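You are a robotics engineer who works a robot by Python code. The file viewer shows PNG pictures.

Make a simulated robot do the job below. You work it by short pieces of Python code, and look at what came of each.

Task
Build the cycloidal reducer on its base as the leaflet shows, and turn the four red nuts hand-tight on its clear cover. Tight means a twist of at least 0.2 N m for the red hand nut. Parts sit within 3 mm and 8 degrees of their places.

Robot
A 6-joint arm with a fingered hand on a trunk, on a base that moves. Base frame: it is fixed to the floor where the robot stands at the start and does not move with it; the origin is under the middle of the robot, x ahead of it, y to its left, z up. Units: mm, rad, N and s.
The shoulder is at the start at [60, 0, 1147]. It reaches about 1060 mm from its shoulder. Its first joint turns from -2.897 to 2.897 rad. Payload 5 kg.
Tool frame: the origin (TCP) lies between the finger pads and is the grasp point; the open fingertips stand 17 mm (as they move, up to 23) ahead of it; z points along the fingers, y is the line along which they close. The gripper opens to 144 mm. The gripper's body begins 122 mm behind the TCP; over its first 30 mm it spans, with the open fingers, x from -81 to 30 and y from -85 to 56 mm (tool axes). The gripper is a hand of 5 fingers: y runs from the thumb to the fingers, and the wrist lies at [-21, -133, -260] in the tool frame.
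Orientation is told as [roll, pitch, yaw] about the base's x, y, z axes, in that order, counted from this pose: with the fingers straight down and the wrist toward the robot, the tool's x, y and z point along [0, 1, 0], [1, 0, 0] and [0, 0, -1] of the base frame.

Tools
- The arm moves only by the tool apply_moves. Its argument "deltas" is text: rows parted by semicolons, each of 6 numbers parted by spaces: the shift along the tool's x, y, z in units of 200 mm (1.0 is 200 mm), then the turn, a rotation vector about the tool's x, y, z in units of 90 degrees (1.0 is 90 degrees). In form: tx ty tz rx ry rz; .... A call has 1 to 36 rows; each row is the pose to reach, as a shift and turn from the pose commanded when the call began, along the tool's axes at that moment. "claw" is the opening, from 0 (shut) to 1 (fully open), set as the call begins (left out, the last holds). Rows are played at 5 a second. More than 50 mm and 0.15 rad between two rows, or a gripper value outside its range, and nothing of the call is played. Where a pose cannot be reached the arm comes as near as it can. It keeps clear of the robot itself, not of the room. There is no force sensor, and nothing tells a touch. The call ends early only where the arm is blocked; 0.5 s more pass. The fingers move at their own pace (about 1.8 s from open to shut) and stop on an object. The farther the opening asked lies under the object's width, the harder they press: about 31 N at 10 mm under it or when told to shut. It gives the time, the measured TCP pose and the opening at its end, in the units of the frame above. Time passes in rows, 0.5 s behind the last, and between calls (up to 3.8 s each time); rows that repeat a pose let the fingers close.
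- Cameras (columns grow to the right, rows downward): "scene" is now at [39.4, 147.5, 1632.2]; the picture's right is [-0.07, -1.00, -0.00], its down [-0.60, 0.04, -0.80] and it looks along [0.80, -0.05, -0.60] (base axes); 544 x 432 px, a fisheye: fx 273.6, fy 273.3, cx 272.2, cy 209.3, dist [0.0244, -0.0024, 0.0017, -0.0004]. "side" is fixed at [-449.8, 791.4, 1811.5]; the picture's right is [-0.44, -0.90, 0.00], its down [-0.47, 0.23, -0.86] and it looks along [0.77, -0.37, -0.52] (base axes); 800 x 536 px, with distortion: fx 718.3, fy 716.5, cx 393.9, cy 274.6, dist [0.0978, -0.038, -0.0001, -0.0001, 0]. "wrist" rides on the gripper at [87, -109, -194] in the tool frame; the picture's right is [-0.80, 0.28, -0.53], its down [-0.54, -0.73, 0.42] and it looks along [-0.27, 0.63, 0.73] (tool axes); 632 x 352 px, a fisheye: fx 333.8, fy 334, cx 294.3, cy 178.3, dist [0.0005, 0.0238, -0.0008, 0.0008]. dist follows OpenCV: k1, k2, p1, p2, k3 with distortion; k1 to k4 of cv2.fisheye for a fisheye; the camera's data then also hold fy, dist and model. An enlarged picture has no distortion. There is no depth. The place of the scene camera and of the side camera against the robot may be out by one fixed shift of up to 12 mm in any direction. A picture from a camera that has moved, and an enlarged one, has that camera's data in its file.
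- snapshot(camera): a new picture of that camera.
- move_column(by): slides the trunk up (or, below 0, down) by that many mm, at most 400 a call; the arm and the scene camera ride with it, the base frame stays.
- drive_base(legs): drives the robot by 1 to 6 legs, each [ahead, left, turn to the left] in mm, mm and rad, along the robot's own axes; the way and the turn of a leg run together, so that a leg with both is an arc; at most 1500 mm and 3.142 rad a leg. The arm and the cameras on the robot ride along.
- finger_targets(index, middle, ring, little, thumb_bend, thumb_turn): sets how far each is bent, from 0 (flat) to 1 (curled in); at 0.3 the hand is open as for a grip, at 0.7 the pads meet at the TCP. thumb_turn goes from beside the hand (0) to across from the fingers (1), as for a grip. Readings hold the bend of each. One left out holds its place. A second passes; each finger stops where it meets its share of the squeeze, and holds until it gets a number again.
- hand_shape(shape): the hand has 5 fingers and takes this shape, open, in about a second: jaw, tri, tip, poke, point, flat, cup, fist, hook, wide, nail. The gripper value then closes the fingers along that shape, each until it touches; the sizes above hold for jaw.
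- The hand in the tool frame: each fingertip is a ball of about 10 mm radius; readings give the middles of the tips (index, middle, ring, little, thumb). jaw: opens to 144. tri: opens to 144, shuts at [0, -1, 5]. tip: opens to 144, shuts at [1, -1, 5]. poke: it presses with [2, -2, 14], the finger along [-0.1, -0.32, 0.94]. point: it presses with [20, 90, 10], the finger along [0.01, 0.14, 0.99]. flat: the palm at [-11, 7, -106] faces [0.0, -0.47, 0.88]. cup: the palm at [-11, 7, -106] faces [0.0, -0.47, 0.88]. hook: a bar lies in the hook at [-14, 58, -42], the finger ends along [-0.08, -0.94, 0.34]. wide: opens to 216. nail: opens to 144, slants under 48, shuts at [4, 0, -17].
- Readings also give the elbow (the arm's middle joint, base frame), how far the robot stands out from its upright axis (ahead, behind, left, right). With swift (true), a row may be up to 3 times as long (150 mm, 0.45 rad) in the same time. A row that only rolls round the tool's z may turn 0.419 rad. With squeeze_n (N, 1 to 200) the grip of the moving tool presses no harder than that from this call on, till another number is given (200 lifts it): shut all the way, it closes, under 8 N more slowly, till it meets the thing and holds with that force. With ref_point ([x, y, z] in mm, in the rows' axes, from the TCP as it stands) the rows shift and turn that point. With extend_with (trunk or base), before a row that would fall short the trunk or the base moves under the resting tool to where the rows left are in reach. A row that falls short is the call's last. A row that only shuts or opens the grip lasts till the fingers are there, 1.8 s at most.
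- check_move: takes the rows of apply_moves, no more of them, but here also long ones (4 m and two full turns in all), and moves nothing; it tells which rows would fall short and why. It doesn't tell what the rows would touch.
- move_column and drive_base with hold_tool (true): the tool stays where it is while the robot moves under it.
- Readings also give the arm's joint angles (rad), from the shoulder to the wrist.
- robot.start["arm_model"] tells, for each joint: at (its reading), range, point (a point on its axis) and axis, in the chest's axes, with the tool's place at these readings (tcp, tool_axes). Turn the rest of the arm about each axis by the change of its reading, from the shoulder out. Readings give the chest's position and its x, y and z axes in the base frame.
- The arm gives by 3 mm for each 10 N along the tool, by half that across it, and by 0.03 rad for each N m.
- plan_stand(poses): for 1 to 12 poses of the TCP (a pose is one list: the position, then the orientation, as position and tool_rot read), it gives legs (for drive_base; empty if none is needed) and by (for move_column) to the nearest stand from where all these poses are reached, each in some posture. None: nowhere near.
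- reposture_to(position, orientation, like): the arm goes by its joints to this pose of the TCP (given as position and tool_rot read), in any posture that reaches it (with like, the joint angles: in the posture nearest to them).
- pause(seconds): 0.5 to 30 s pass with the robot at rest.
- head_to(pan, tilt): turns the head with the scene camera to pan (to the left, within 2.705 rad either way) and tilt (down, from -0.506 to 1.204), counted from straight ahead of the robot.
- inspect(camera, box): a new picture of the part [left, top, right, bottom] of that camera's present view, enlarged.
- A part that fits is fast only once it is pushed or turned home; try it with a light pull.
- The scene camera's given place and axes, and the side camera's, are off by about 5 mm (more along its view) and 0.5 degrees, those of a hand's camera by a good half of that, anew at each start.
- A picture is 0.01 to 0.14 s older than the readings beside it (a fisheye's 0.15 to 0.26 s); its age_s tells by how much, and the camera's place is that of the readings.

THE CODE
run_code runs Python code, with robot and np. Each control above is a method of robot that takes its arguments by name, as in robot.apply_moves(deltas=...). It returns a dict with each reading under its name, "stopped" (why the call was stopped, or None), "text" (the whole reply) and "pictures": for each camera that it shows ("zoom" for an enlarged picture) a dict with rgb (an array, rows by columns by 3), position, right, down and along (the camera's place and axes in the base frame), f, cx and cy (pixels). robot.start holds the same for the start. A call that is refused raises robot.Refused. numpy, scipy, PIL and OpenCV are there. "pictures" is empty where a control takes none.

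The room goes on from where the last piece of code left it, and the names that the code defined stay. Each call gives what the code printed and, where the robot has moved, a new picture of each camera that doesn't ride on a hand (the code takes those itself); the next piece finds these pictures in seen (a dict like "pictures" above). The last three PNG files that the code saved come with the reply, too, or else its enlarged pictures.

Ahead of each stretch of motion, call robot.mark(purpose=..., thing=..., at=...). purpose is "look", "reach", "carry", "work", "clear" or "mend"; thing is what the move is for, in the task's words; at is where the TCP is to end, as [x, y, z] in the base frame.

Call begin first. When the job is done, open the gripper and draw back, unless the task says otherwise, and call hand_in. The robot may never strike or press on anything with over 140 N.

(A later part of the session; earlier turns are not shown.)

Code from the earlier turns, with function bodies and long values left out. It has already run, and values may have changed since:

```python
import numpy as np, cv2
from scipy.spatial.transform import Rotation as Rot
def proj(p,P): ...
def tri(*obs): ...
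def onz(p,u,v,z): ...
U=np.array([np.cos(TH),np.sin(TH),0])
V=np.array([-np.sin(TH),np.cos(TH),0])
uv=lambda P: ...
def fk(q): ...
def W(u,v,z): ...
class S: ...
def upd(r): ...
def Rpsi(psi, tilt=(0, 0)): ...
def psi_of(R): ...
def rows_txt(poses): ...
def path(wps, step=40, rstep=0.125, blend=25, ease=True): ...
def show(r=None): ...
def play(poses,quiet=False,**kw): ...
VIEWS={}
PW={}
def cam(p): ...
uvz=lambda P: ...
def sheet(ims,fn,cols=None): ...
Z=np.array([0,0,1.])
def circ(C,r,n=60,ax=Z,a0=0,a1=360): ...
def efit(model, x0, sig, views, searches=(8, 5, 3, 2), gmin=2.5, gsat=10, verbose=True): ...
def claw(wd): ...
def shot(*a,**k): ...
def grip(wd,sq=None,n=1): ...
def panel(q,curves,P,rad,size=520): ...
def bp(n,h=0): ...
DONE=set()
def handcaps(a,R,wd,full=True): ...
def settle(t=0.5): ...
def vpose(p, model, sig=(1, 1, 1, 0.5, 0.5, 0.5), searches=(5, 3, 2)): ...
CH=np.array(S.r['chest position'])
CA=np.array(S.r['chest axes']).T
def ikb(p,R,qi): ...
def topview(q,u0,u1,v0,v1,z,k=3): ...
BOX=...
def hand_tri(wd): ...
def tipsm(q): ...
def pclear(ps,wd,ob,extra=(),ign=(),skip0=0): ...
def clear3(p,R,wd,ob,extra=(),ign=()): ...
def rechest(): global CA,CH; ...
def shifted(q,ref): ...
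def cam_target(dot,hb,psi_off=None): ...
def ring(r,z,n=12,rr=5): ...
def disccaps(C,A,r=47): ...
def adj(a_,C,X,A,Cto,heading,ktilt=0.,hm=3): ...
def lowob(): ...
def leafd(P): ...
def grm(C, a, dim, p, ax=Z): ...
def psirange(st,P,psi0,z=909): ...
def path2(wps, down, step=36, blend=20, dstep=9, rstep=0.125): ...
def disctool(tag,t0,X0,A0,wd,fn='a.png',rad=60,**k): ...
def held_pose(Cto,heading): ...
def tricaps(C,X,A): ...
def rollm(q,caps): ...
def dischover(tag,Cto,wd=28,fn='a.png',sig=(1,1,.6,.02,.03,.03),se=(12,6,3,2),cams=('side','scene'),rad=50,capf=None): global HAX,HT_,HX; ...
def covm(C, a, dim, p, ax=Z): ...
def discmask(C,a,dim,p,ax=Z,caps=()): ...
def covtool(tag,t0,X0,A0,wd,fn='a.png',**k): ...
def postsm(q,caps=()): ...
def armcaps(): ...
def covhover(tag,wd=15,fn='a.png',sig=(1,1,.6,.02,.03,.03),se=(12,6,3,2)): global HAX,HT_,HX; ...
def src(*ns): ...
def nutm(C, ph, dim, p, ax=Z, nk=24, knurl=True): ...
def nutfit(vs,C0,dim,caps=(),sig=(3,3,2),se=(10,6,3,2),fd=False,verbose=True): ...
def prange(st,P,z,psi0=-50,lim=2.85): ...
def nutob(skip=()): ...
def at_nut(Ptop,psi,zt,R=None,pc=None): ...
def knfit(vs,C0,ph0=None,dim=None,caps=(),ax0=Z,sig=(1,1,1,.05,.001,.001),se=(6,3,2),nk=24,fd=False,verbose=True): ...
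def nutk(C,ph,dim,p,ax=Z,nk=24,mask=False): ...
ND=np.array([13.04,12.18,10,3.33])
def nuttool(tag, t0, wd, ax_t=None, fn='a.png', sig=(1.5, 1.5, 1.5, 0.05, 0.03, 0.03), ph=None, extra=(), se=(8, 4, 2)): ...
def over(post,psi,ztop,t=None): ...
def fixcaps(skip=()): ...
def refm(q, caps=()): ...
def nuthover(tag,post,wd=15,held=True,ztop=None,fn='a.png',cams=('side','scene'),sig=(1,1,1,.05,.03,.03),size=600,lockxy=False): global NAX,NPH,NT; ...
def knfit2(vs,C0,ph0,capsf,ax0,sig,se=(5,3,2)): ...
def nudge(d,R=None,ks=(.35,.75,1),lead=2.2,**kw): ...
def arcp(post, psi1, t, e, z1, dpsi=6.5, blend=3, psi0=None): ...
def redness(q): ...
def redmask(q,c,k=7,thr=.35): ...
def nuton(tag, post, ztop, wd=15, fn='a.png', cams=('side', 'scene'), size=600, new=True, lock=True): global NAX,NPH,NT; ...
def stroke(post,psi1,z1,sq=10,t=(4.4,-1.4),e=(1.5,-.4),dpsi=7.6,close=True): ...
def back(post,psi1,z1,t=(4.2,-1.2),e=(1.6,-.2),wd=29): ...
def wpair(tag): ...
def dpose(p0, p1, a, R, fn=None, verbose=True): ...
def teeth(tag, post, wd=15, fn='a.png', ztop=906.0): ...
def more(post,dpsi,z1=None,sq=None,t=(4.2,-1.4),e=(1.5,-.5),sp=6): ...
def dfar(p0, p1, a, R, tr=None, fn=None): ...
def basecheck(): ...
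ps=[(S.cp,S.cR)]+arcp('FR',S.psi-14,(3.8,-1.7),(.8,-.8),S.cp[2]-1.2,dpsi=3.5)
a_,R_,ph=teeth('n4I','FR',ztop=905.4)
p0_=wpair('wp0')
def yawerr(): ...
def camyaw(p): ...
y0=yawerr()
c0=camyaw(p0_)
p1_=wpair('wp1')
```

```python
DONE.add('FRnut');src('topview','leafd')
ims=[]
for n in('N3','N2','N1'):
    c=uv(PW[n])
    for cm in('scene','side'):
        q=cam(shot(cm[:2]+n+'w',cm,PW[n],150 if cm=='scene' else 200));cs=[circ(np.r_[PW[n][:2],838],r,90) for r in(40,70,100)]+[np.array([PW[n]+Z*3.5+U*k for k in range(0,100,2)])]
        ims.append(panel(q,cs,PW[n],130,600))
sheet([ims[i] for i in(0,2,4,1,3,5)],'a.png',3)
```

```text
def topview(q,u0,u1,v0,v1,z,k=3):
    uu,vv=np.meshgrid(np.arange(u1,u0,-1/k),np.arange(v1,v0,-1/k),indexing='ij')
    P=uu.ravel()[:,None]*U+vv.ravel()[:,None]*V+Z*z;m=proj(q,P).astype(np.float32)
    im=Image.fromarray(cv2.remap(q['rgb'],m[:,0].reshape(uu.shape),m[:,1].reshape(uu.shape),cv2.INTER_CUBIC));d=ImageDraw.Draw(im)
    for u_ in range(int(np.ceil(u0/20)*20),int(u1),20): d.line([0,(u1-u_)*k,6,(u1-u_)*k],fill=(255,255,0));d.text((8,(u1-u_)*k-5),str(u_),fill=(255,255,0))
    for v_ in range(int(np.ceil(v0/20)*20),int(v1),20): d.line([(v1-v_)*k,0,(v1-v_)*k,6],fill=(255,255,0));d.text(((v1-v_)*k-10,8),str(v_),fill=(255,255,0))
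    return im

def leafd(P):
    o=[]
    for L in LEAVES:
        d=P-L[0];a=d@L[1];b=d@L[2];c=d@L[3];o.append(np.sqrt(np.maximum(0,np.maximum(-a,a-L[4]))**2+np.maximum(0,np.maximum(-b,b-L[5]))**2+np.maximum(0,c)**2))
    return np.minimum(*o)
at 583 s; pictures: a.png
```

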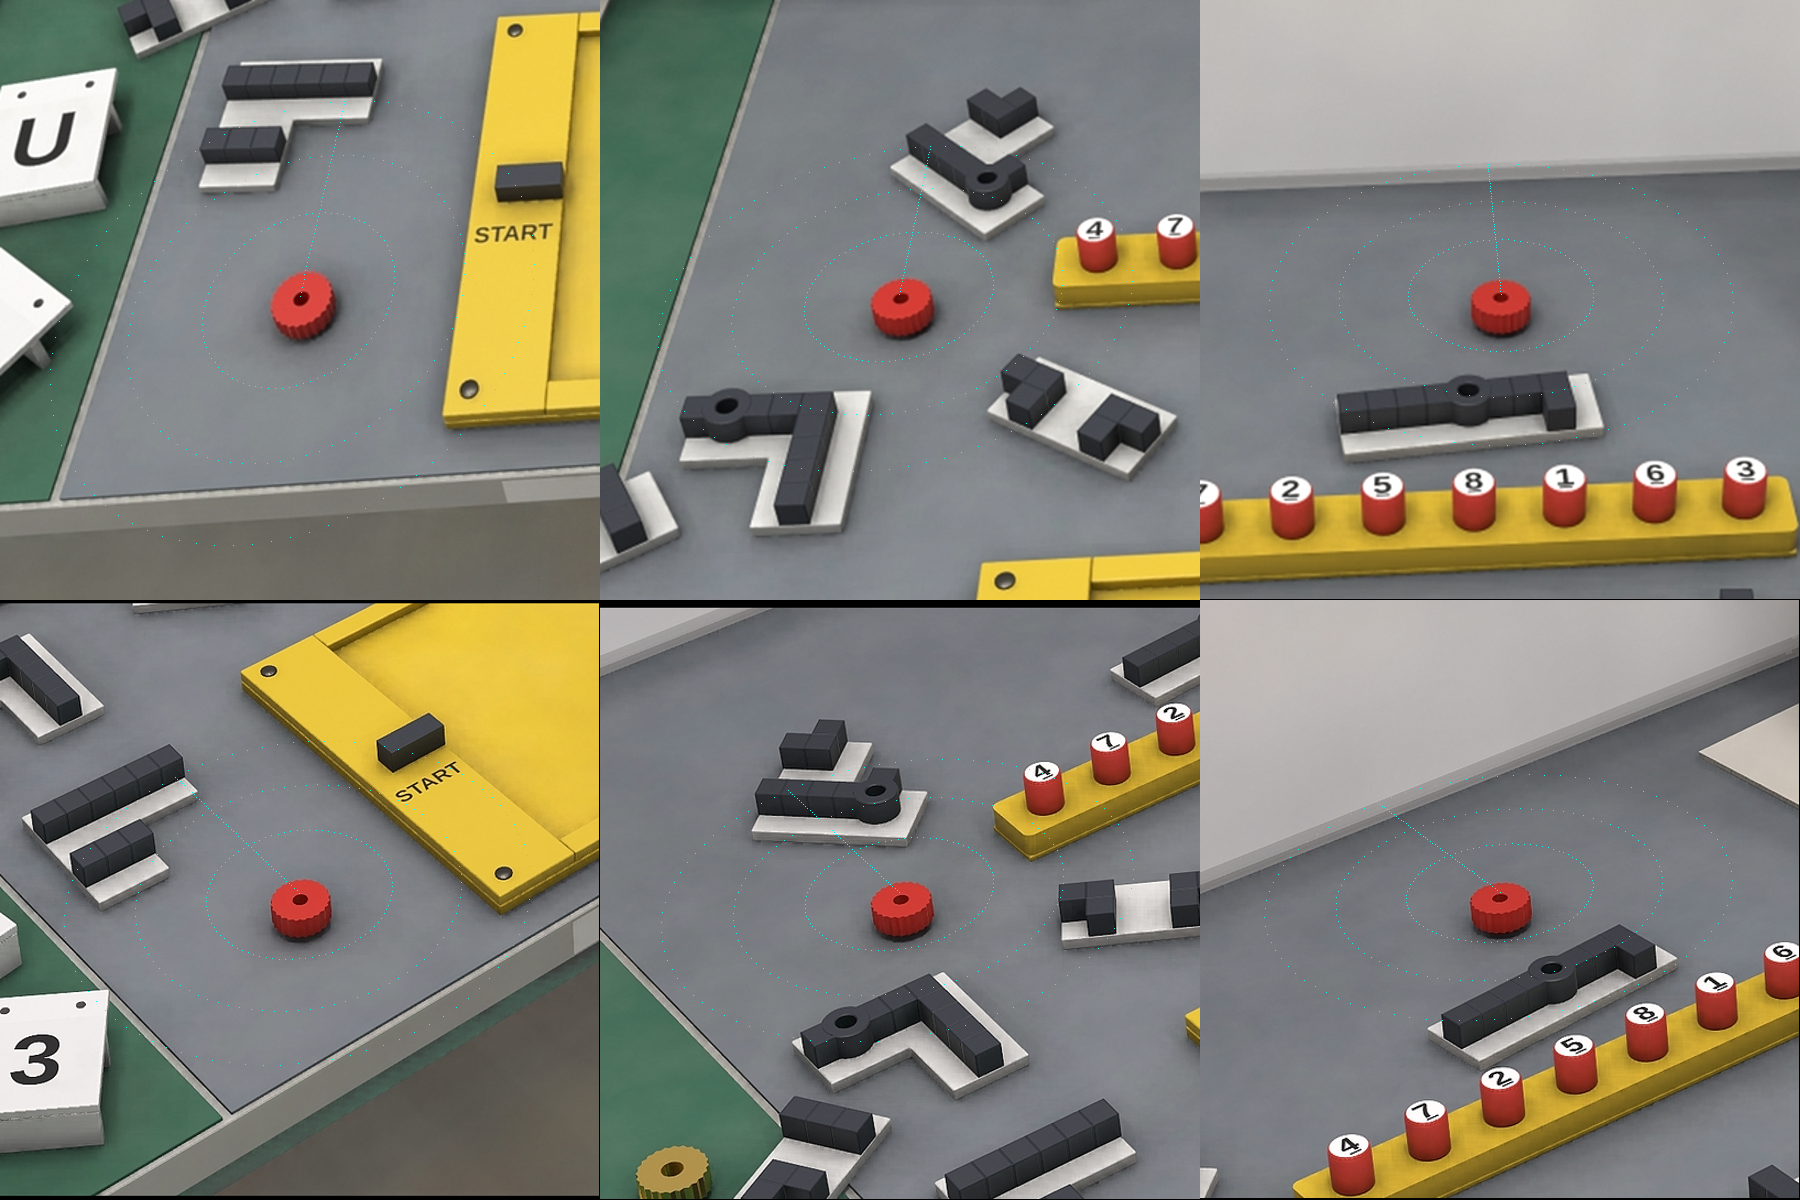

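```python
ims=[]
for cm in('sc','si'):
  for n in('N3','N2','N1'):
    c=uv(PW[n]);q=cam(VIEWS[cm+n+'w']);ims.append(topview(q,c[0]-120,c[0]+120,c[1]-120,c[1]+120,838.5,k=2.5))
sheet(ims,'a.png',3)
# height of the numbered caps
qa,qb=cam(VIEWS['scN1w']),cam(VIEWS['siN1w'])
def unpanel(q,P,rad,size,x,y):
    c=proj(q,P);h=q['f']*rad/np.dot(P-q['position'],q['along']);return c[0]-h+x*2*h/size,c[1]-h+y*2*h/size
for (xa,ya),(xb_,yb) in(((1474-1200,481),(1646-1200,1014-600)),((1383-1200,486),(1575-1200,1045-600)),((1468-1200,390),(1551-1200,968-600))):
    r=tri((qa,*unpanel(qa,PW['N1'],130,600,xa,ya)),(qb,*unpanel(qb,PW['N1'],130,600,xb_,yb)));print(uvz(r[0] if isinstance(r,tuple) else r))
```

```text
Traceback (most recent call last):
  File "code228", line 11, in <module>
    r=tri((qa,*unpanel(qa,PW['N1'],130,600,xa,ya)),(qb,*unpanel(qb,PW['N1'],130,600,xb_,yb)));print(uvz(r[0] if isinstance(r,tuple) else r))
  File "code5", line 29, in tri
    for p,(u,v) in obs:
        ^^^^^^^
ValueError: too many values to unpack (expected 2)
at 583 s; pictures: a.png
```

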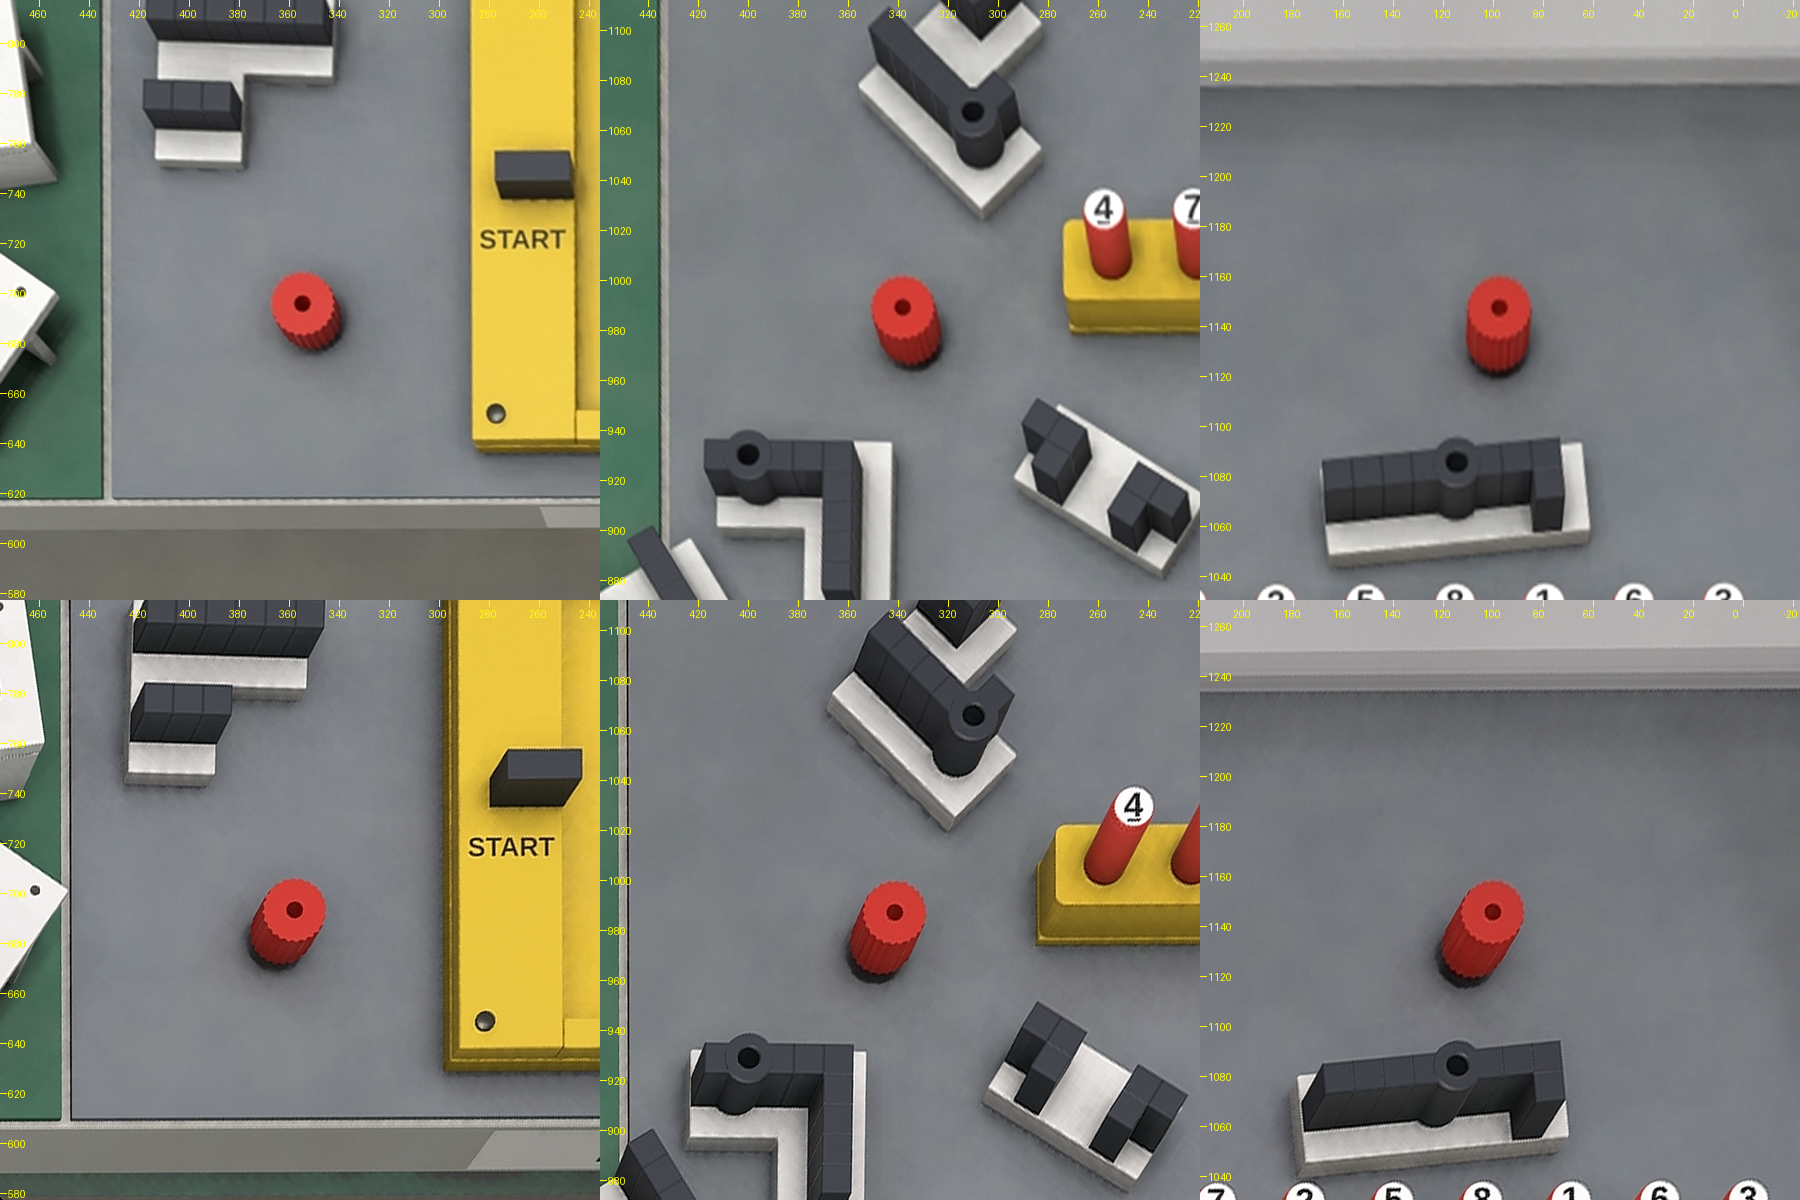

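```python
BOX.update(ytray=(640,900,-60,290,831),start=(744,758,242,278,841),t3a=(771,786,381,419,839),t3b=(800,822,340,420,839),t2a=(1056,1082,293,320,839),t2b=(1068,1108,315,352,839),t2c=(922,940,357,419,839),t2d=(865,938,357,371,839),t2e=(922,952,263,291,839),t2f=(900,928,222,256,839),caps=(992,1032,-20,274,853),t1=(1076,1094,72,168,839),blocks=(620,1000,445,900,860),tiles=(880,990,-150,230,840))
SH=uv(CH+CA@fk(np.zeros(7))[2][0]);print('shoulder',SH)
def polar_path(p1,psi1,zc=945,rmin=540,step=42,down=None,up=35,dz_end=45,psi0=None,rstep=.135):
    # rise, swing round the shoulder, come down
    psi0=S.psi if psi0 is None else psi0;p0=S.cp;a0=uv(p0)-SH;a1=uv(p1)-SH;r0,r1=np.hypot(*a0),np.hypot(*a1);t0,t1=np.arctan2(a0[1],a0[0]),np.arctan2(a1[1],a1[0])
    wps=[(p0+Z*up,Rpsi(psi0))];n=8
    for k in range(1,n):
        s=k/n;x=a0+(a1-a0)*s;r=np.hypot(*x);x=x*max(1,min(rmin,max(r0,r1))/r);z=max(min(zc,zc if s<.8 else p1[2]+dz_end+25),p1[2]+dz_end)
        wps.append((W(*(SH+x),z),Rpsi(psi0+(psi1-psi0)*min(1,s*1.08))))
    wps+=[(p1+Z*dz_end,Rpsi(psi1)),(p1,Rpsi(psi1))]
    return path(wps,step=step,blend=28,rstep=rstep)
def qtrace(ps):
    rechest();q=np.array(S.r['joint angles']);o=[]
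    for p_,R_ in ps:
        q2,e=ikb(p_,R_,q);o.append(np.r_[q2,e,np.abs(q2-q).max()]);q=q2
    return np.array(o)
p1,R1=at_nut(PW['N3'],62,3,pc=(3.8,-1.2))
ps=polar_path(p1,62);T=qtrace(ps);print(len(ps),pclear(ps,32,nutob(['N3']),ign=['bench'],skip0=2));print(clear3(p1-Z*11.5,R1,32,nutob(['N3']),ign=['bench']))
for (p_,R_),t_ in zip(ps,T): print(uvz(p_).round(0),round(psi_of(R_)),t_.round(2))
```

```text
shoulder [331.35  -2.56]
29 (np.float64(22.4), 'ytray', 4, 28, array([701., 355., 838.]))
(np.float64(12.0), 'ytray', 4)
[ 671. -517.  911.] -110 [ 0.81  0.31  0.    1.72 -1.03  1.1   1.22  0.    0.04]
[ 673. -501.  930.] -107 [ 0.8   0.24  0.    1.76 -1.01  1.1   1.16  0.    0.06]
[ 676. -468.  936.] -99 [ 0.77  0.14  0.    1.87 -0.98  1.01  1.1   0.    0.11]
[ 679. -434.  942.] -92 [ 0.74  0.05  0.    1.97 -0.94  0.93  1.03  0.    0.1 ]
[ 690. -406.  945.] -84 [ 0.71 -0.01  0.    2.02 -0.89  0.86  0.94  0.    0.09]
[ 710. -385.  945.] -76 [ 0.68 -0.03  0.    2.05 -0.83  0.8   0.85  0.    0.09]
[ 731. -364.  945.] -68 [ 0.65 -0.04  0.    2.06 -0.75  0.73  0.74  0.    0.11]
[ 752. -338.  945.] -60 [ 0.61 -0.05  0.    2.07 -0.67  0.68  0.62  0.    0.12]
[ 774. -307.  945.] -53 [ 0.56 -0.06  0.    2.08 -0.59  0.64  0.51  0.    0.11]
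[ 796. -274.  945.] -45 [ 0.5  -0.06  0.    2.08 -0.5   0.61  0.38  0.    0.13]
[ 814. -239.  945.] -38 [ 0.45 -0.07  0.    2.08 -0.42  0.58  0.26  0.    0.12]
[ 829. -199.  945.] -31 [ 0.38 -0.07  0.    2.09 -0.35  0.57  0.17  0.    0.09]
[ 844. -160.  945.] -24 [ 0.32 -0.07  0.    2.09 -0.29  0.56  0.08  0.    0.09]
[ 856. -120.  945.] -18 [ 0.25 -0.06  0.    2.08 -0.22  0.56 -0.02  0.    0.1 ]
[861. -78. 945.] -11 [ 0.18 -0.07  0.    2.09 -0.17  0.55 -0.09  0.    0.07]
[864. -36. 945.] -5 [ 0.11 -0.07  0.    2.09 -0.13  0.55 -0.16  0.    0.07]
[867.   6. 945.] 1 [ 0.04 -0.07  0.    2.08 -0.08  0.55 -0.23  0.    0.07]
[867.  48. 945.] 7 [-0.03 -0.06  0.    2.08 -0.03  0.56 -0.3   0.    0.07]
[859.  89. 945.] 13 [-0.09 -0.06  0.    2.08  0.02  0.56 -0.39  0.    0.09]
[849. 130. 945.] 20 [-0.16 -0.06  0.    2.08  0.07  0.57 -0.48  0.    0.09]
[840. 171. 945.] 26 [-0.23 -0.05  0.    2.07  0.12  0.59 -0.56  0.    0.08]
[826. 210. 939.] 33 [-0.29 -0.03  0.    2.07  0.2   0.59 -0.68  0.    0.12]
[807. 246. 926.] 41 [-0.35 -0.01  0.    2.08  0.3   0.59 -0.83  0.    0.15]
[788. 281. 914.] 48 [-0.41  0.02  0.    2.08  0.39  0.59 -0.98  0.    0.15]
[762. 311. 903.] 54 [-0.47  0.02  0.    2.1   0.45  0.58 -1.07  0.    0.09]
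[730. 335. 892.] 59 [-0.54  0.01  0.    2.14  0.49  0.55 -1.11  0.    0.07]
[705. 352. 872.] 62 [-0.6   0.02  0.    2.18  0.58  0.51 -1.18  0.    0.08]
[701. 355. 848.] 62 [-0.61  0.06  0.    2.21  0.68  0.45 -1.26  0.    0.11]
[701. 355. 838.] 62 [-0.61  0.08  0.    2.22  0.74  0.43 -1.31  0.    0.06]
at 583 s; pictures: none, as the robot has not moved
```

```python
t_=robot.check_move(deltas=rows_txt(ps))['text'];print(t_[:200])
if t_.startswith('every row'):
    robot.mark(purpose='reach',thing='red nut',at=[float(x) for x in p1-Z*11.5])
    play(ps,claw=claw(34));S.psi=62;settle()
    t,axt=nuttool('n3a',(3.8,-1.2,3),33,sig=(2,2,2,.05,.003,.003),fn=None);i0=nuttool.im
    qs=[cam(shot(c[:2]+'n3a',c,PW['N3']+Z*8,45 if c=='scene' else 65)) for c in('side','scene')]
    sheet([i0]+[panel(q,[circ(PW['N3'],12.6,48)]+tipsm(q)[::4],PW['N3']+Z*8,42,700) for q in qs],'a.png')
```

```text
every row is in reach
fingertips at the last pose, as now bent (base frame): [[586.0, 552.0, 853.0], [594.0, 519.0, 905.0], [615.0, 508.0, 917.0], [631.0, 503.0, 925.0], [574.0, 501.0, 855.0]]
t 590.3 uvz [700.23 354.04 836.2 ] psi 62.10 rp [-0.17  0.17] err [-0.7  -1.17 -1.3 ] w 32.4 stop None q [-0.606, 0.072, 0.0, 2.222, 0.724, 0.433, -1.297] chest [261.3, 67.6, 990.3]
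wn3a med 0.10 inl 147/420
nut top in tool [3.75 2.01 2.15] axis in tool (deg) [-0.16 -0.  ] tooth - psi 1.50 top [699.13 357.42 836.87]
at 591 s; pictures: scene, side
```

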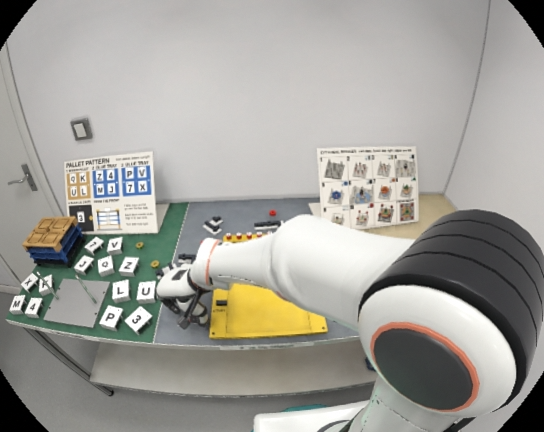

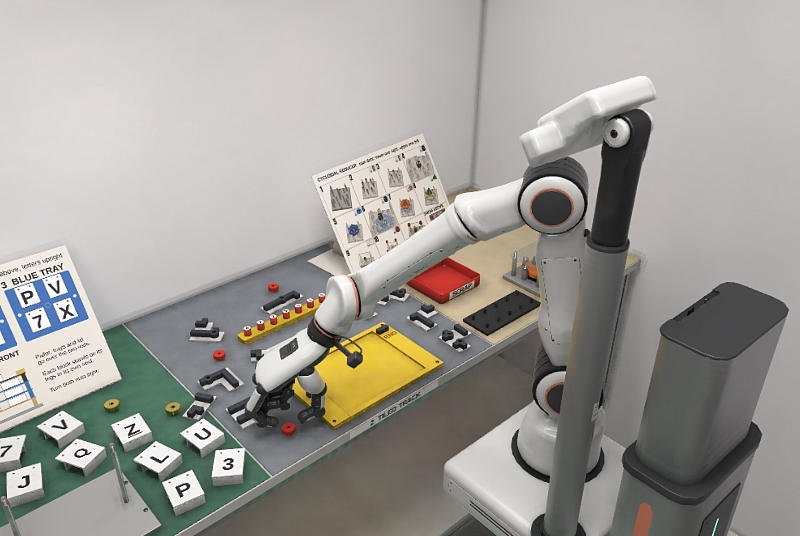

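```python
im=[i0]+[panel(q,[circ(PW['N3'],12.6,48)]+tipsm(q)[::4],PW['N3']+Z*8,42,600) for q in qs];print([i.size for i in im])
sheet(im,'c.png')
```

```text
[(701, 699), (600, 599), (599, 599)]
at 591 s; pictures: none, as the robot has not moved
```

```python
import os,time
print(os.getcwd(),[(f,round(time.time()-os.path.getmtime(f))) for f in os.listdir('.') if f.endswith('.png')][:20])
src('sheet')
```

```text
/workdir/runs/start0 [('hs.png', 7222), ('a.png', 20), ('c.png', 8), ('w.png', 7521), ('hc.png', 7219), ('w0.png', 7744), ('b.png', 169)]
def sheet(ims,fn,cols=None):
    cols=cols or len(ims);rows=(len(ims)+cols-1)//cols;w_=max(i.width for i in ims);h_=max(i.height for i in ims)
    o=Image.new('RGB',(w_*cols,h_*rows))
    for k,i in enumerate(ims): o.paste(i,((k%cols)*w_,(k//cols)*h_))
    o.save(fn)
at 591 s; pictures: none, as the robot has not moved
```

```python
sheet([i.resize((600,600)) for i in im],'a.png')
```

```text
at 591 s; pictures: a.png
```

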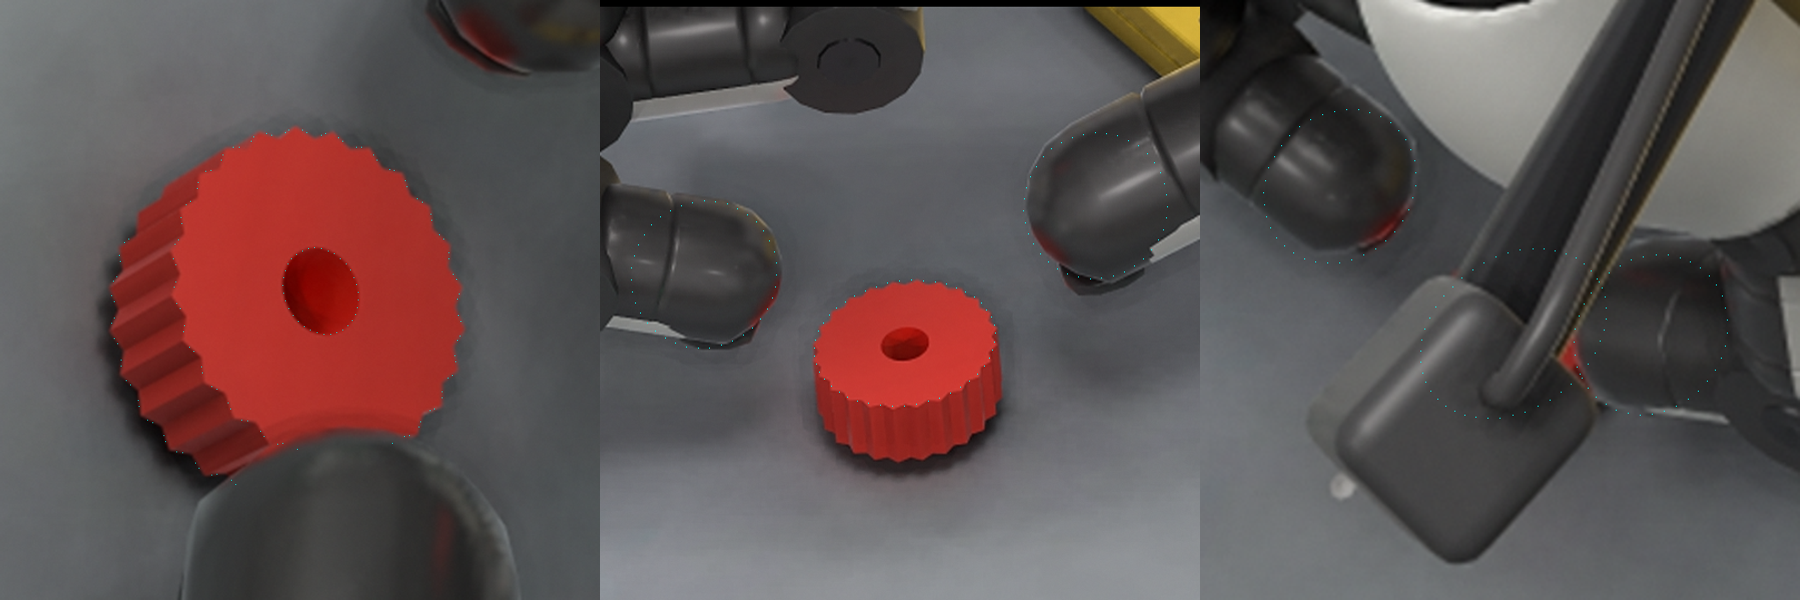

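```python
def pick(tag,t,tg=(3.8,-1.3,-9.0),sq=6):
    tg=np.array(tg);d=S.cR@(t-tg)
    play([(S.cp+d*[1,1,0]*min(1,k*2.2)+Z*d[2]*k,S.cR) for k in (.2,.55,.85,1)]);settle()
    t,axt=nuttool(tag+'b',tg,33,sig=(1.5,1.5,1.5,.05,.003,.003),fn=None);i0=nuttool.im.resize((600,600))
    if abs(t[0]-tg[0])<1.6 and abs(t[1]-tg[1])<2 and -10.6<t[2]<-7.4:
        grip(0,sq);t,axt=nuttool(tag+'c',t,16,fn=None);sheet([i0,nuttool.im.resize((600,600))],'a.png');return t,axt,True
    i0.save('a.png');return t,axt,False
t,axt,ok=pick('n3',t);print(ok)
```

```text
t 591.9 uvz [702.63 357.11 825.  ] psi 61.99 rp [-0.17  0.17] err [ 0.02 -0.78 -1.35] w 32.4 stop None q [-0.611, 0.101, 0.0, 2.22, 0.784, 0.407, -1.34] chest [261.3, 67.7, 990.3]
wn3b med 0.08 inl 130/420
nut top in tool [ 3.22 -1.91 -9.36] axis in tool (deg) [-0.12 -0.09] tooth - psi 1.50 top [698.11 356.52 835.79]
t 593.9 uvz [701.76 357.35 826.2 ] psi 62.10 rp [-0.11  0.17] err [-0.88 -0.78 -0.15] w 14.9 stop None q [-0.611, 0.101, 0.0, 2.22, 0.782, 0.408, -1.34] chest [261.2, 67.7, 990.3]
[4.4, 18.2, -16.0] [2.9, -20.7, -17.1]
wn3c med 0.10 inl 113/420
nut top in tool [ 4.01 -1.77 -9.7 ] axis in tool (deg) [2.48 0.26] tooth - psi 2.25 top [697.62 356.99 836.5 ]
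True
at 594 s; pictures: scene, side, a.png
```

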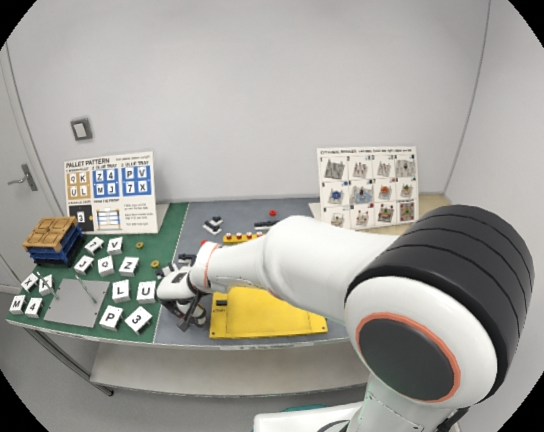

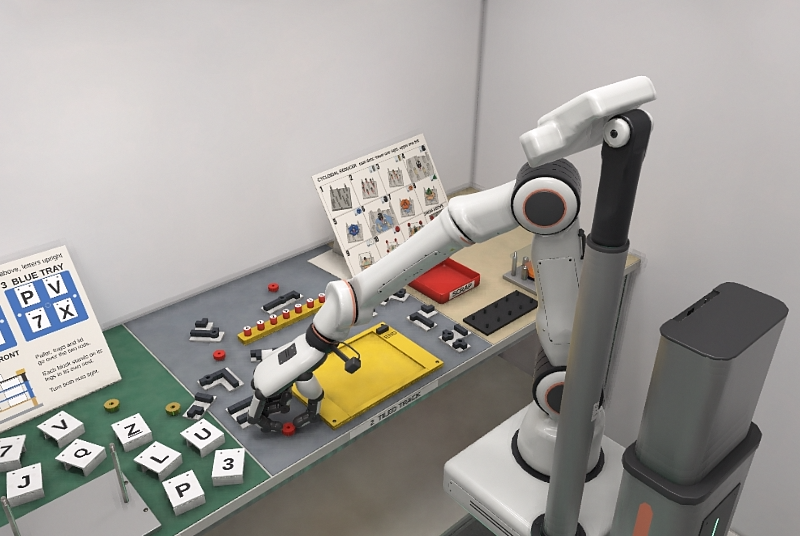

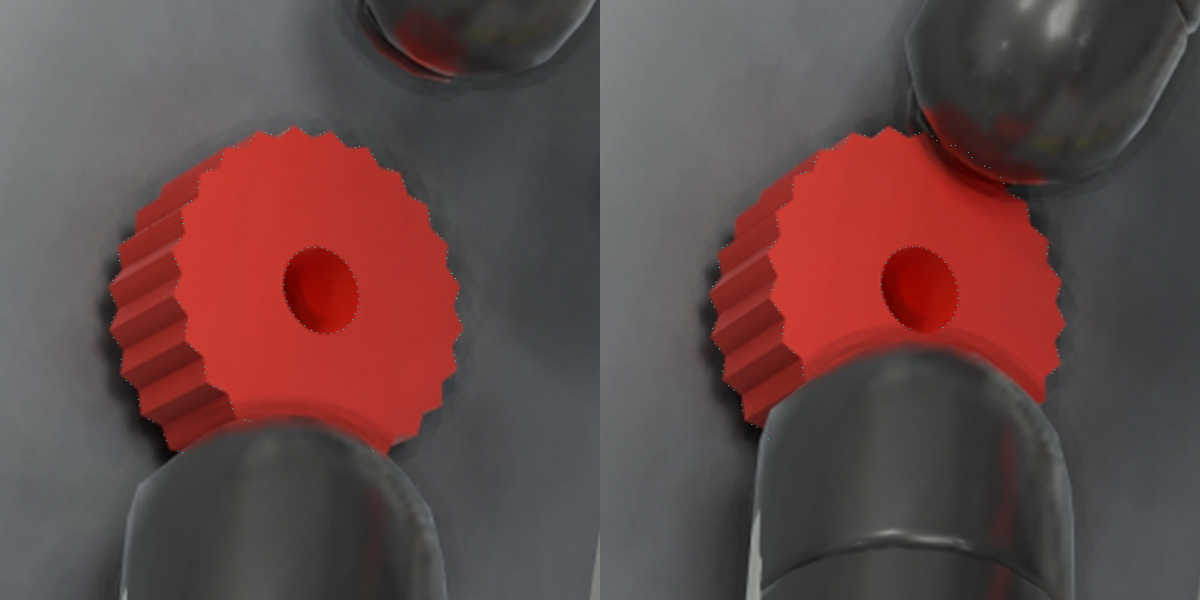

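```python
NT,NAX=t.copy(),axt.copy()
def carry(n,post,psi,ztop=921.5,e=(1.4,-.3,.6),run=True):
    R1=Rpsi(psi);p1=np.r_[bp(post)[:2],ztop]-R1@NT-R1@NAX*(-10)*[1,1,0]-W(*e)
    p0=S.cp.copy();ps=[(p0+Z*5,S.cR),(p0+Z*13,S.cR)];S.cp=ps[-1][0]
    try: ps+=polar_path(p1,psi,zc=945,up=45,dz_end=22,step=38)
    finally: S.cp=p0
    ex=[(NT+[0,0,2],NT+[0,0,3],13)];T=qtrace(ps);t_=robot.check_move(deltas=rows_txt(ps[:36]))['text'].split('\n')[0]
    c=pclear(ps,15,nutob([n,post]),ex,ign=['bench'],skip0=1);print(len(ps),c,t_,'max dq %.2f'%T[:,8].max(),'q end',T[-1,:7].round(2))
    if run and t_.startswith('every row') and c[0]>5 and T[:,8].max()<.3:
        robot.mark(purpose='carry',thing='red nut',at=[float(x) for x in p1-Z*12]);play(ps);S.psi=psi;settle();DONE.add(n);return True
    return False
if carry('N3','FL',60): a_,R_,C,A=nuthover('n3d','FL')
```

```text
29 (np.float64(12.8), 'cover', 21, 28, array([ 678., -406.,  911.])) every row is in reach max dq 0.12 q end [ 1.06  0.53  0.    1.4  -0.07  1.92 -2.82]
t 601.0 uvz [ 679.28 -406.62  912.4 ] psi 59.98 rp [ 0.29 -0.06] err [ 1.19 -0.81  1.2 ] w 0.1 stop None q [1.059, 0.518, 0.0, 1.405, -0.079, 1.925, -2.82] chest [263.5, 68.1, 989.9]
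true [ 680.43 -405.96  912.69] true-cmd [ 2.09 -0.43  1.48  3.73  4.44  1.38] read-cmd [ 0.93 -1.1   0.6 ] camread-cmd [ 1.24 -0.92  2.04]
wzn3d med 0.63 inl 25/420; sizn3d med 1.72 inl 0/420; sczn3d med 0.82 inl 49/420
top z 923.04 top-stud [0.65 1.65] bottom-stud [0.53 1.48] tilt [0.5 0.7] in tool [  4.55  -0.25 -10.33] tooth 12.36 tooth-psi 12.28 psi true 60.08
at 601 s; pictures: scene, side, a.png
```

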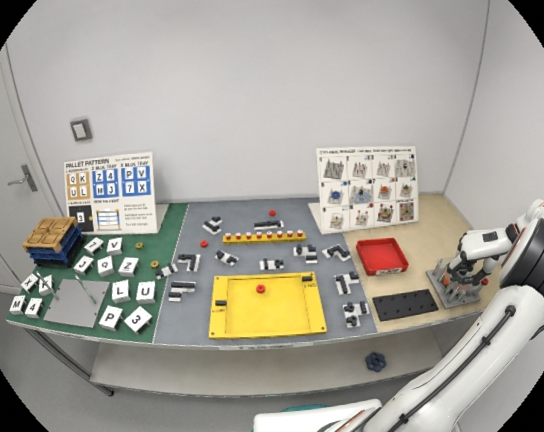

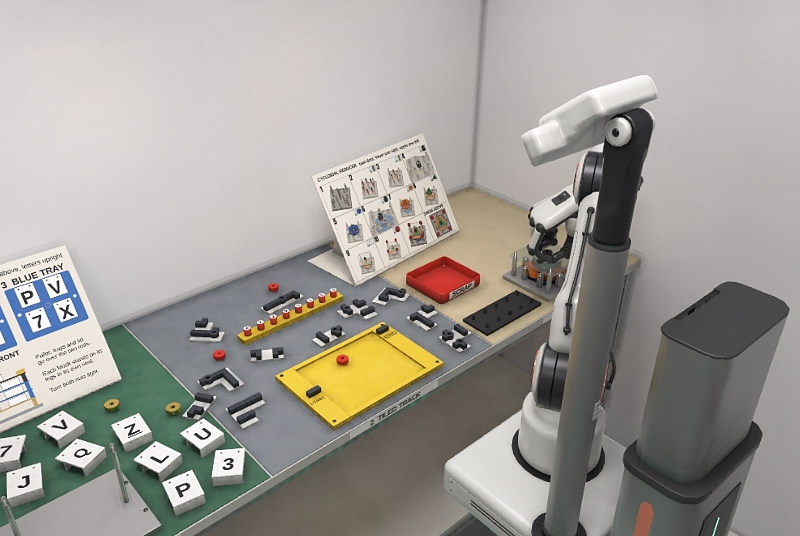

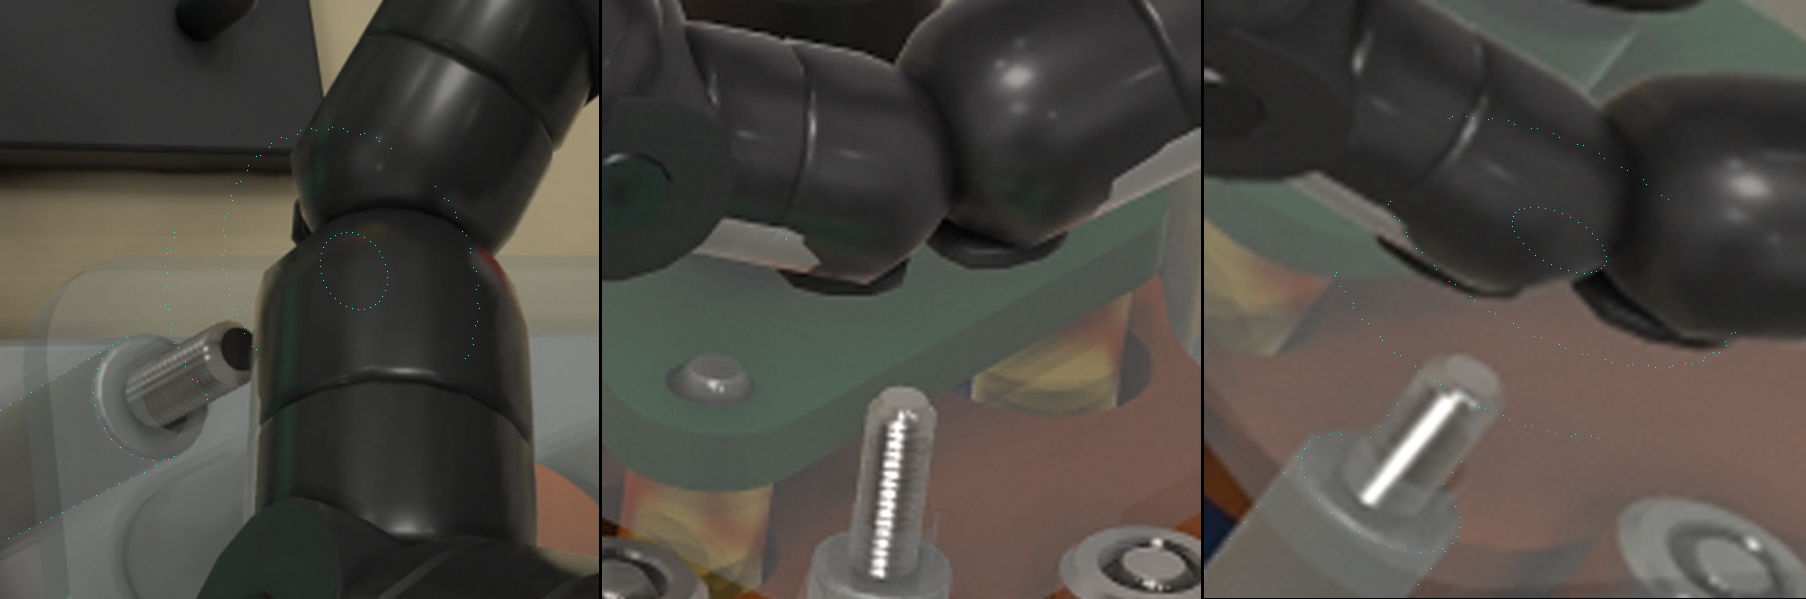

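```python
DONE.discard('N3')
q=cam(shot('scx','scene',box=[245,275,277,303]));P0=onz(q,q['rgb'].shape[1]/2,q['rgb'].shape[0]/2,832);print(uvz(P0))
qs=[cam(shot(c[:2]+'n3e',c,P0,40 if c=='scene' else 55)) for c in('side','scene')]
qw=[cam(shot(c[:2]+'n3f',c,P0,200 if c=='scene' else 260)) for c in('side','scene')]
sheet([panel(q,[],P0,36,600) for q in qs]+[panel(q,[],P0,170,600) for q in qw],'a.png',2)
```

```text
[795.96 151.79 832.  ]
at 601 s; pictures: a.png
```

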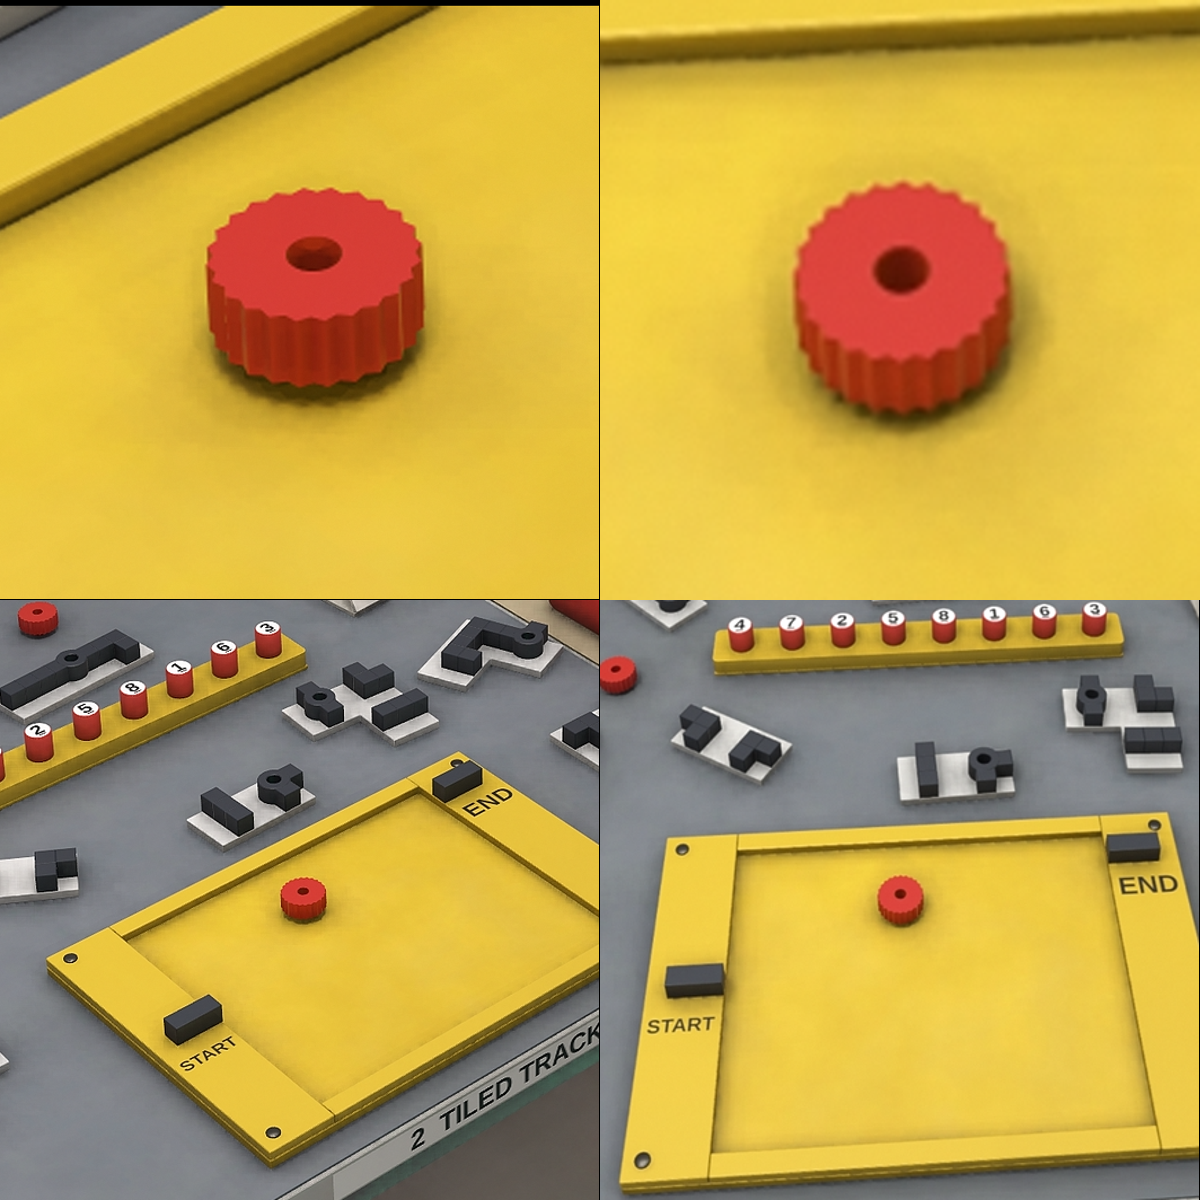

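```python
ref=vpose(shot('scref','scene',PW['N2'],60),lambda q:nutm(PW['N2'],0,ND,q,knurl=False),searches=(10,6,3));print(ref['shift'])
qs2=[qs[0],shifted(VIEWS['scn3e'],ref)]
C0=tri((qs2[0],unpanel(qs[0],P0,36,600,314,254)),(qs2[1],unpanel(qs[1],P0,36,600,301,269)));C0=C0[0] if isinstance(C0,tuple) else C0;print(uvz(C0))
C,_,cs=nutfit(qs2,C0,ND);print(uvz(C));PW['N3']=C
c=uv(C);sheet([topview(q,c[0]-100,c[0]+130,c[1]-130,c[1]+130,831,k=2.5) for q in (qw[0],shifted(VIEWS['scn3f'],ref))],'a.png')
print([ (nm,VIEWS[nm]['tips'].tolist()) for nm in VIEWS if 'tips' in VIEWS[nm] and VIEWS[nm]['cam']=='wrist' and VIEWS[nm]['tips'][1][2]>-5 and abs(VIEWS[nm]['tips'][0][0]-12)<4][::4])
```

```text
[0.25 1.08]
[793.13 151.32 840.22]
sin3e med 0.70 inl 97/142; scn3e med 0.49 inl 133/142
[793.11 151.55 840.6 ]
Traceback (most recent call last):
  File "code237", line 6, in <module>
    print([ (nm,VIEWS[nm]['tips'].tolist()) for nm in VIEWS if 'tips' in VIEWS[nm] and VIEWS[nm]['cam']=='wrist' and VIEWS[nm]['tips'][1][2]>-5 and abs(VIEWS[nm]['tips'][0][0]-12)<4][::4])
                                                                                                                     ~~~~~~~~~~~~~~~~~^^^
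IndexError: index 1 is out of bounds for axis 0 with size 1
at 601 s; pictures: a.png
```

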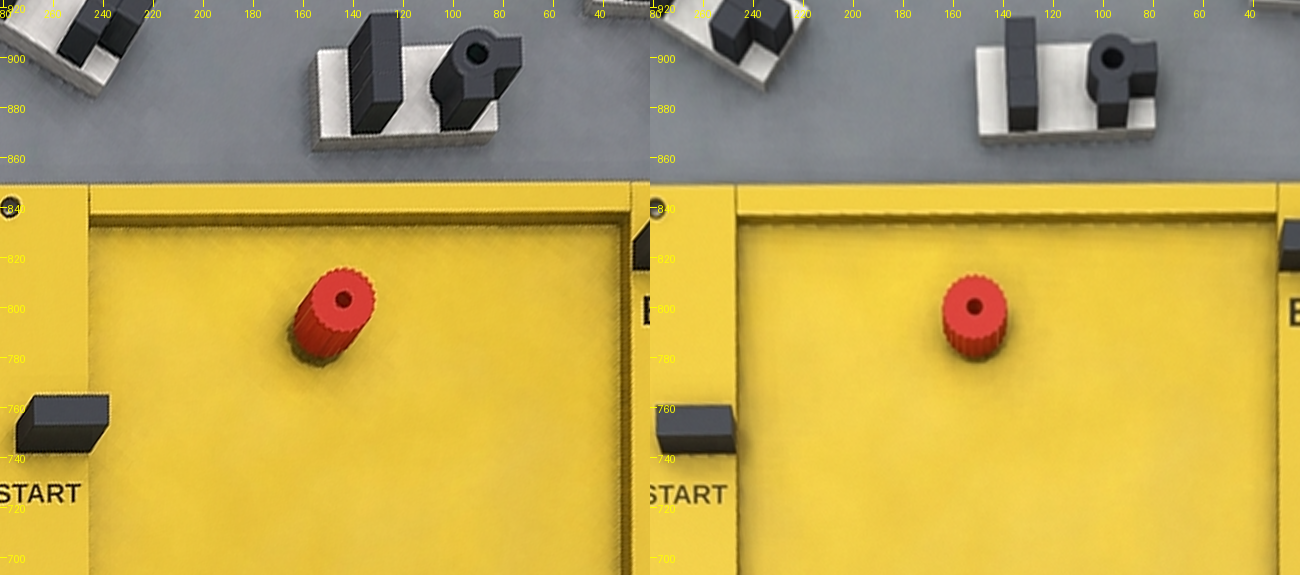

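```python
seen_=set()
for nm,v_ in VIEWS.items():
    T=v_.get('tips')
    if T is not None and np.shape(T)==(5,3) and T[1][2]>-8 and T[0][0]>7:
        k=tuple(T[[0,1,4]].ravel())
        if k not in seen_: seen_.add(k);print(nm,T[0],T[1],T[4])
BOX['ytray']=(640,851,-60,290,827);BOX.update(yr1=(837,851,-60,290,832),yr2=(640,851,245,290,832),yr3=(640,654,-60,290,832),yr4=(640,851,-75,28,832))
p1=PW['N3']+Z*62;ps=polar_path(p1,60,zc=945,up=30,dz_end=20,step=42);T=qtrace(ps)
print(len(ps),pclear(ps,5,nutob(['N3']),ign=['bench']),T[:,8].max(),T[-1].round(2))
for p_,R_ in ps: print(uvz(p_).round(0),end=' ')
```

```text
wr54 [11.3 79.4  4.9] [-13.1  76.8   5.1] [  0.6 -82.3   2.8]
w55 [11.3 18.8  6. ] [-11.7  18.7   6.1] [  1.5 -20.    4.1]
w56 [12.9  8.1  5.9] [-13.1  11.1   5.7] [  0.3 -11.6   4.3]
k10 [11.5 12.8  5.7] [-12.5  11.3   5.4] [  0.2 -13.    5.1]
w57 [11.8 16.2  6. ] [-13.1  16.6   4.9] [  0.3 -17.4   4.3]
k12 [11.9  9.9  5.5] [-12.   10.4   5.8] [ -0.1 -12.    3.7]
w58 [13.2 10.1  6.3] [-12.8  10.6   5.8] [ -0.2 -13.2   4.8]
w59 [11.6  9.8  6.7] [-13.4  11.2   5.6] [  0.  -11.8   5.6]
wr59r [13.4 16.4  5.5] [-13.2  16.    5.6] [ -0.3 -18.    5.4]
wrn12 [11.3 79.2  5.4] [-12.5  76.2   5.8] [  0.9 -81.6   3.7]
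wn14 [11.8 16.9  6.6] [-13.   18.5   4.3] [ -0.1 -18.5   3.3]
kn3 [11.8  8.8  6.1] [-13.1  11.4   5.3] [ -0.3 -13.    4. ]
kn4 [13.6  9.   6. ] [-13.1  11.4   5.3] [ -0.3 -13.    4. ]
wri0ar [12.9 14.6  5.6] [-12.1  16.1   4.7] [ -0.4 -16.5   4.6]
18 (np.float64(22.9), 'FL', 3, 0, array([ 679., -405.,  928.])) 0.10692000033266202 [-0.06  0.01  0.    2.11  0.54  0.92 -1.73  0.    0.03]
[ 679. -405.  928.] [ 696. -388.  942.] [ 725. -358.  945.] [ 753. -325.  945.] [ 777. -290.  945.] [ 799. -254.  945.] [ 817. -215.  945.] [ 833. -175.  945.] [ 845. -135.  945.] [854. -93. 945.] [859. -51. 945.] [862.  -8. 945.] [861.  34. 945.] [855.  77. 945.] [837. 111. 939.] [808. 138. 927.] [793. 151. 913.] [793. 152. 903.]
at 601 s; pictures: none, as the robot has not moved
```

```python
p1=PW['N3']+Z*58;ps=polar_path(p1,60,zc=940,up=28,dz_end=14,step=42,rmin=470);T=qtrace(ps);c=pclear(ps,5,nutob(['N3']),ign=['bench']);t_=robot.check_move(deltas=rows_txt(ps))['text'].split('\n')[0];print(len(ps),c,T[:,8].max(),t_)
assert t_.startswith('every row')
robot.mark(purpose='mend',thing='red nut',at=[float(x) for x in PW['N3']+Z*3])
play(ps);upd(robot.hand_shape(shape='tri'));hand=hand_tri;print(S.r['fingertips'],S.r['width'])
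p1,R1=at_nut(PW['N3'],60,21,pc=(-.1,.5));print(clear3(p1-Z*18,R1,34,nutob(['N3']),ign=['bench','ytray']))
ps=path([(p1,R1)],step=9);play(ps,claw=claw(34),squeeze_n=200);settle();print(S.r['fingertips'])
t,axt=nuttool('n3g',(-.1,.5,21),34,sig=(2,2,2,.05,.003,.003),fn=None);i0=nuttool.im
qs=[cam(shot(c[:2]+'n3g',c,PW['N3']+Z*8,50 if c=='scene' else 72)) for c in('side','scene')]
sheet([i0.resize((600,600))]+[panel(q,[circ(PW['N3'],12.6,48)]+[tipsm(q)[k] for k in(0,1,4)],PW['N3']+Z*8,46,600) for q in qs],'a.png')
```

```text
17 (np.float64(22.5), 'FL', 3, 0, array([ 679., -405.,  927.])) 0.11595914577351585 every row is in reach
t 605.9 uvz [791.7 150.  899.1] psi 59.98 rp [0.17 0.06] err [-0.95 -1.86  0.5 ] w 0.1 stop None q [-0.058, 0.017, 0.0, 2.11, 0.541, 0.92, -1.73] chest [261.5, 68.8, 990.0]
[[8.5, 79.4, 5.1], [-13.0, 76.3, 7.0], [-35.4, -9.7, -79.9], [-52.5, -11.3, -89.9], [-0.1, -80.0, 3.8]] 132.8
(np.float64(10.0), 'yr1', 5)
t 608.8 uvz [792.95 150.39 860.8 ] psi 59.98 rp [0.29 0.06] err [ 0.37 -0.7  -0.8 ] w 44.6 stop None q [-0.059, 0.077, 0.0, 2.149, 0.637, 0.841, -1.808] chest [261.6, 68.8, 990.0]
[[11.9, 24.5, 5.6], [-12.4, 25.8, 4.5], [-35.3, -9.9, -80.5], [-52.1, -12.1, -89.0], [1.9, -26.7, 2.9]]
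wn3g med 0.17 inl 143/420
nut top in tool [-0.65  1.85 20.74] axis in tool (deg) [0.16 0.  ] tooth - psi 13.12 top [794.89 153.2  839.96]
at 609 s; pictures: scene, side, a.png
```

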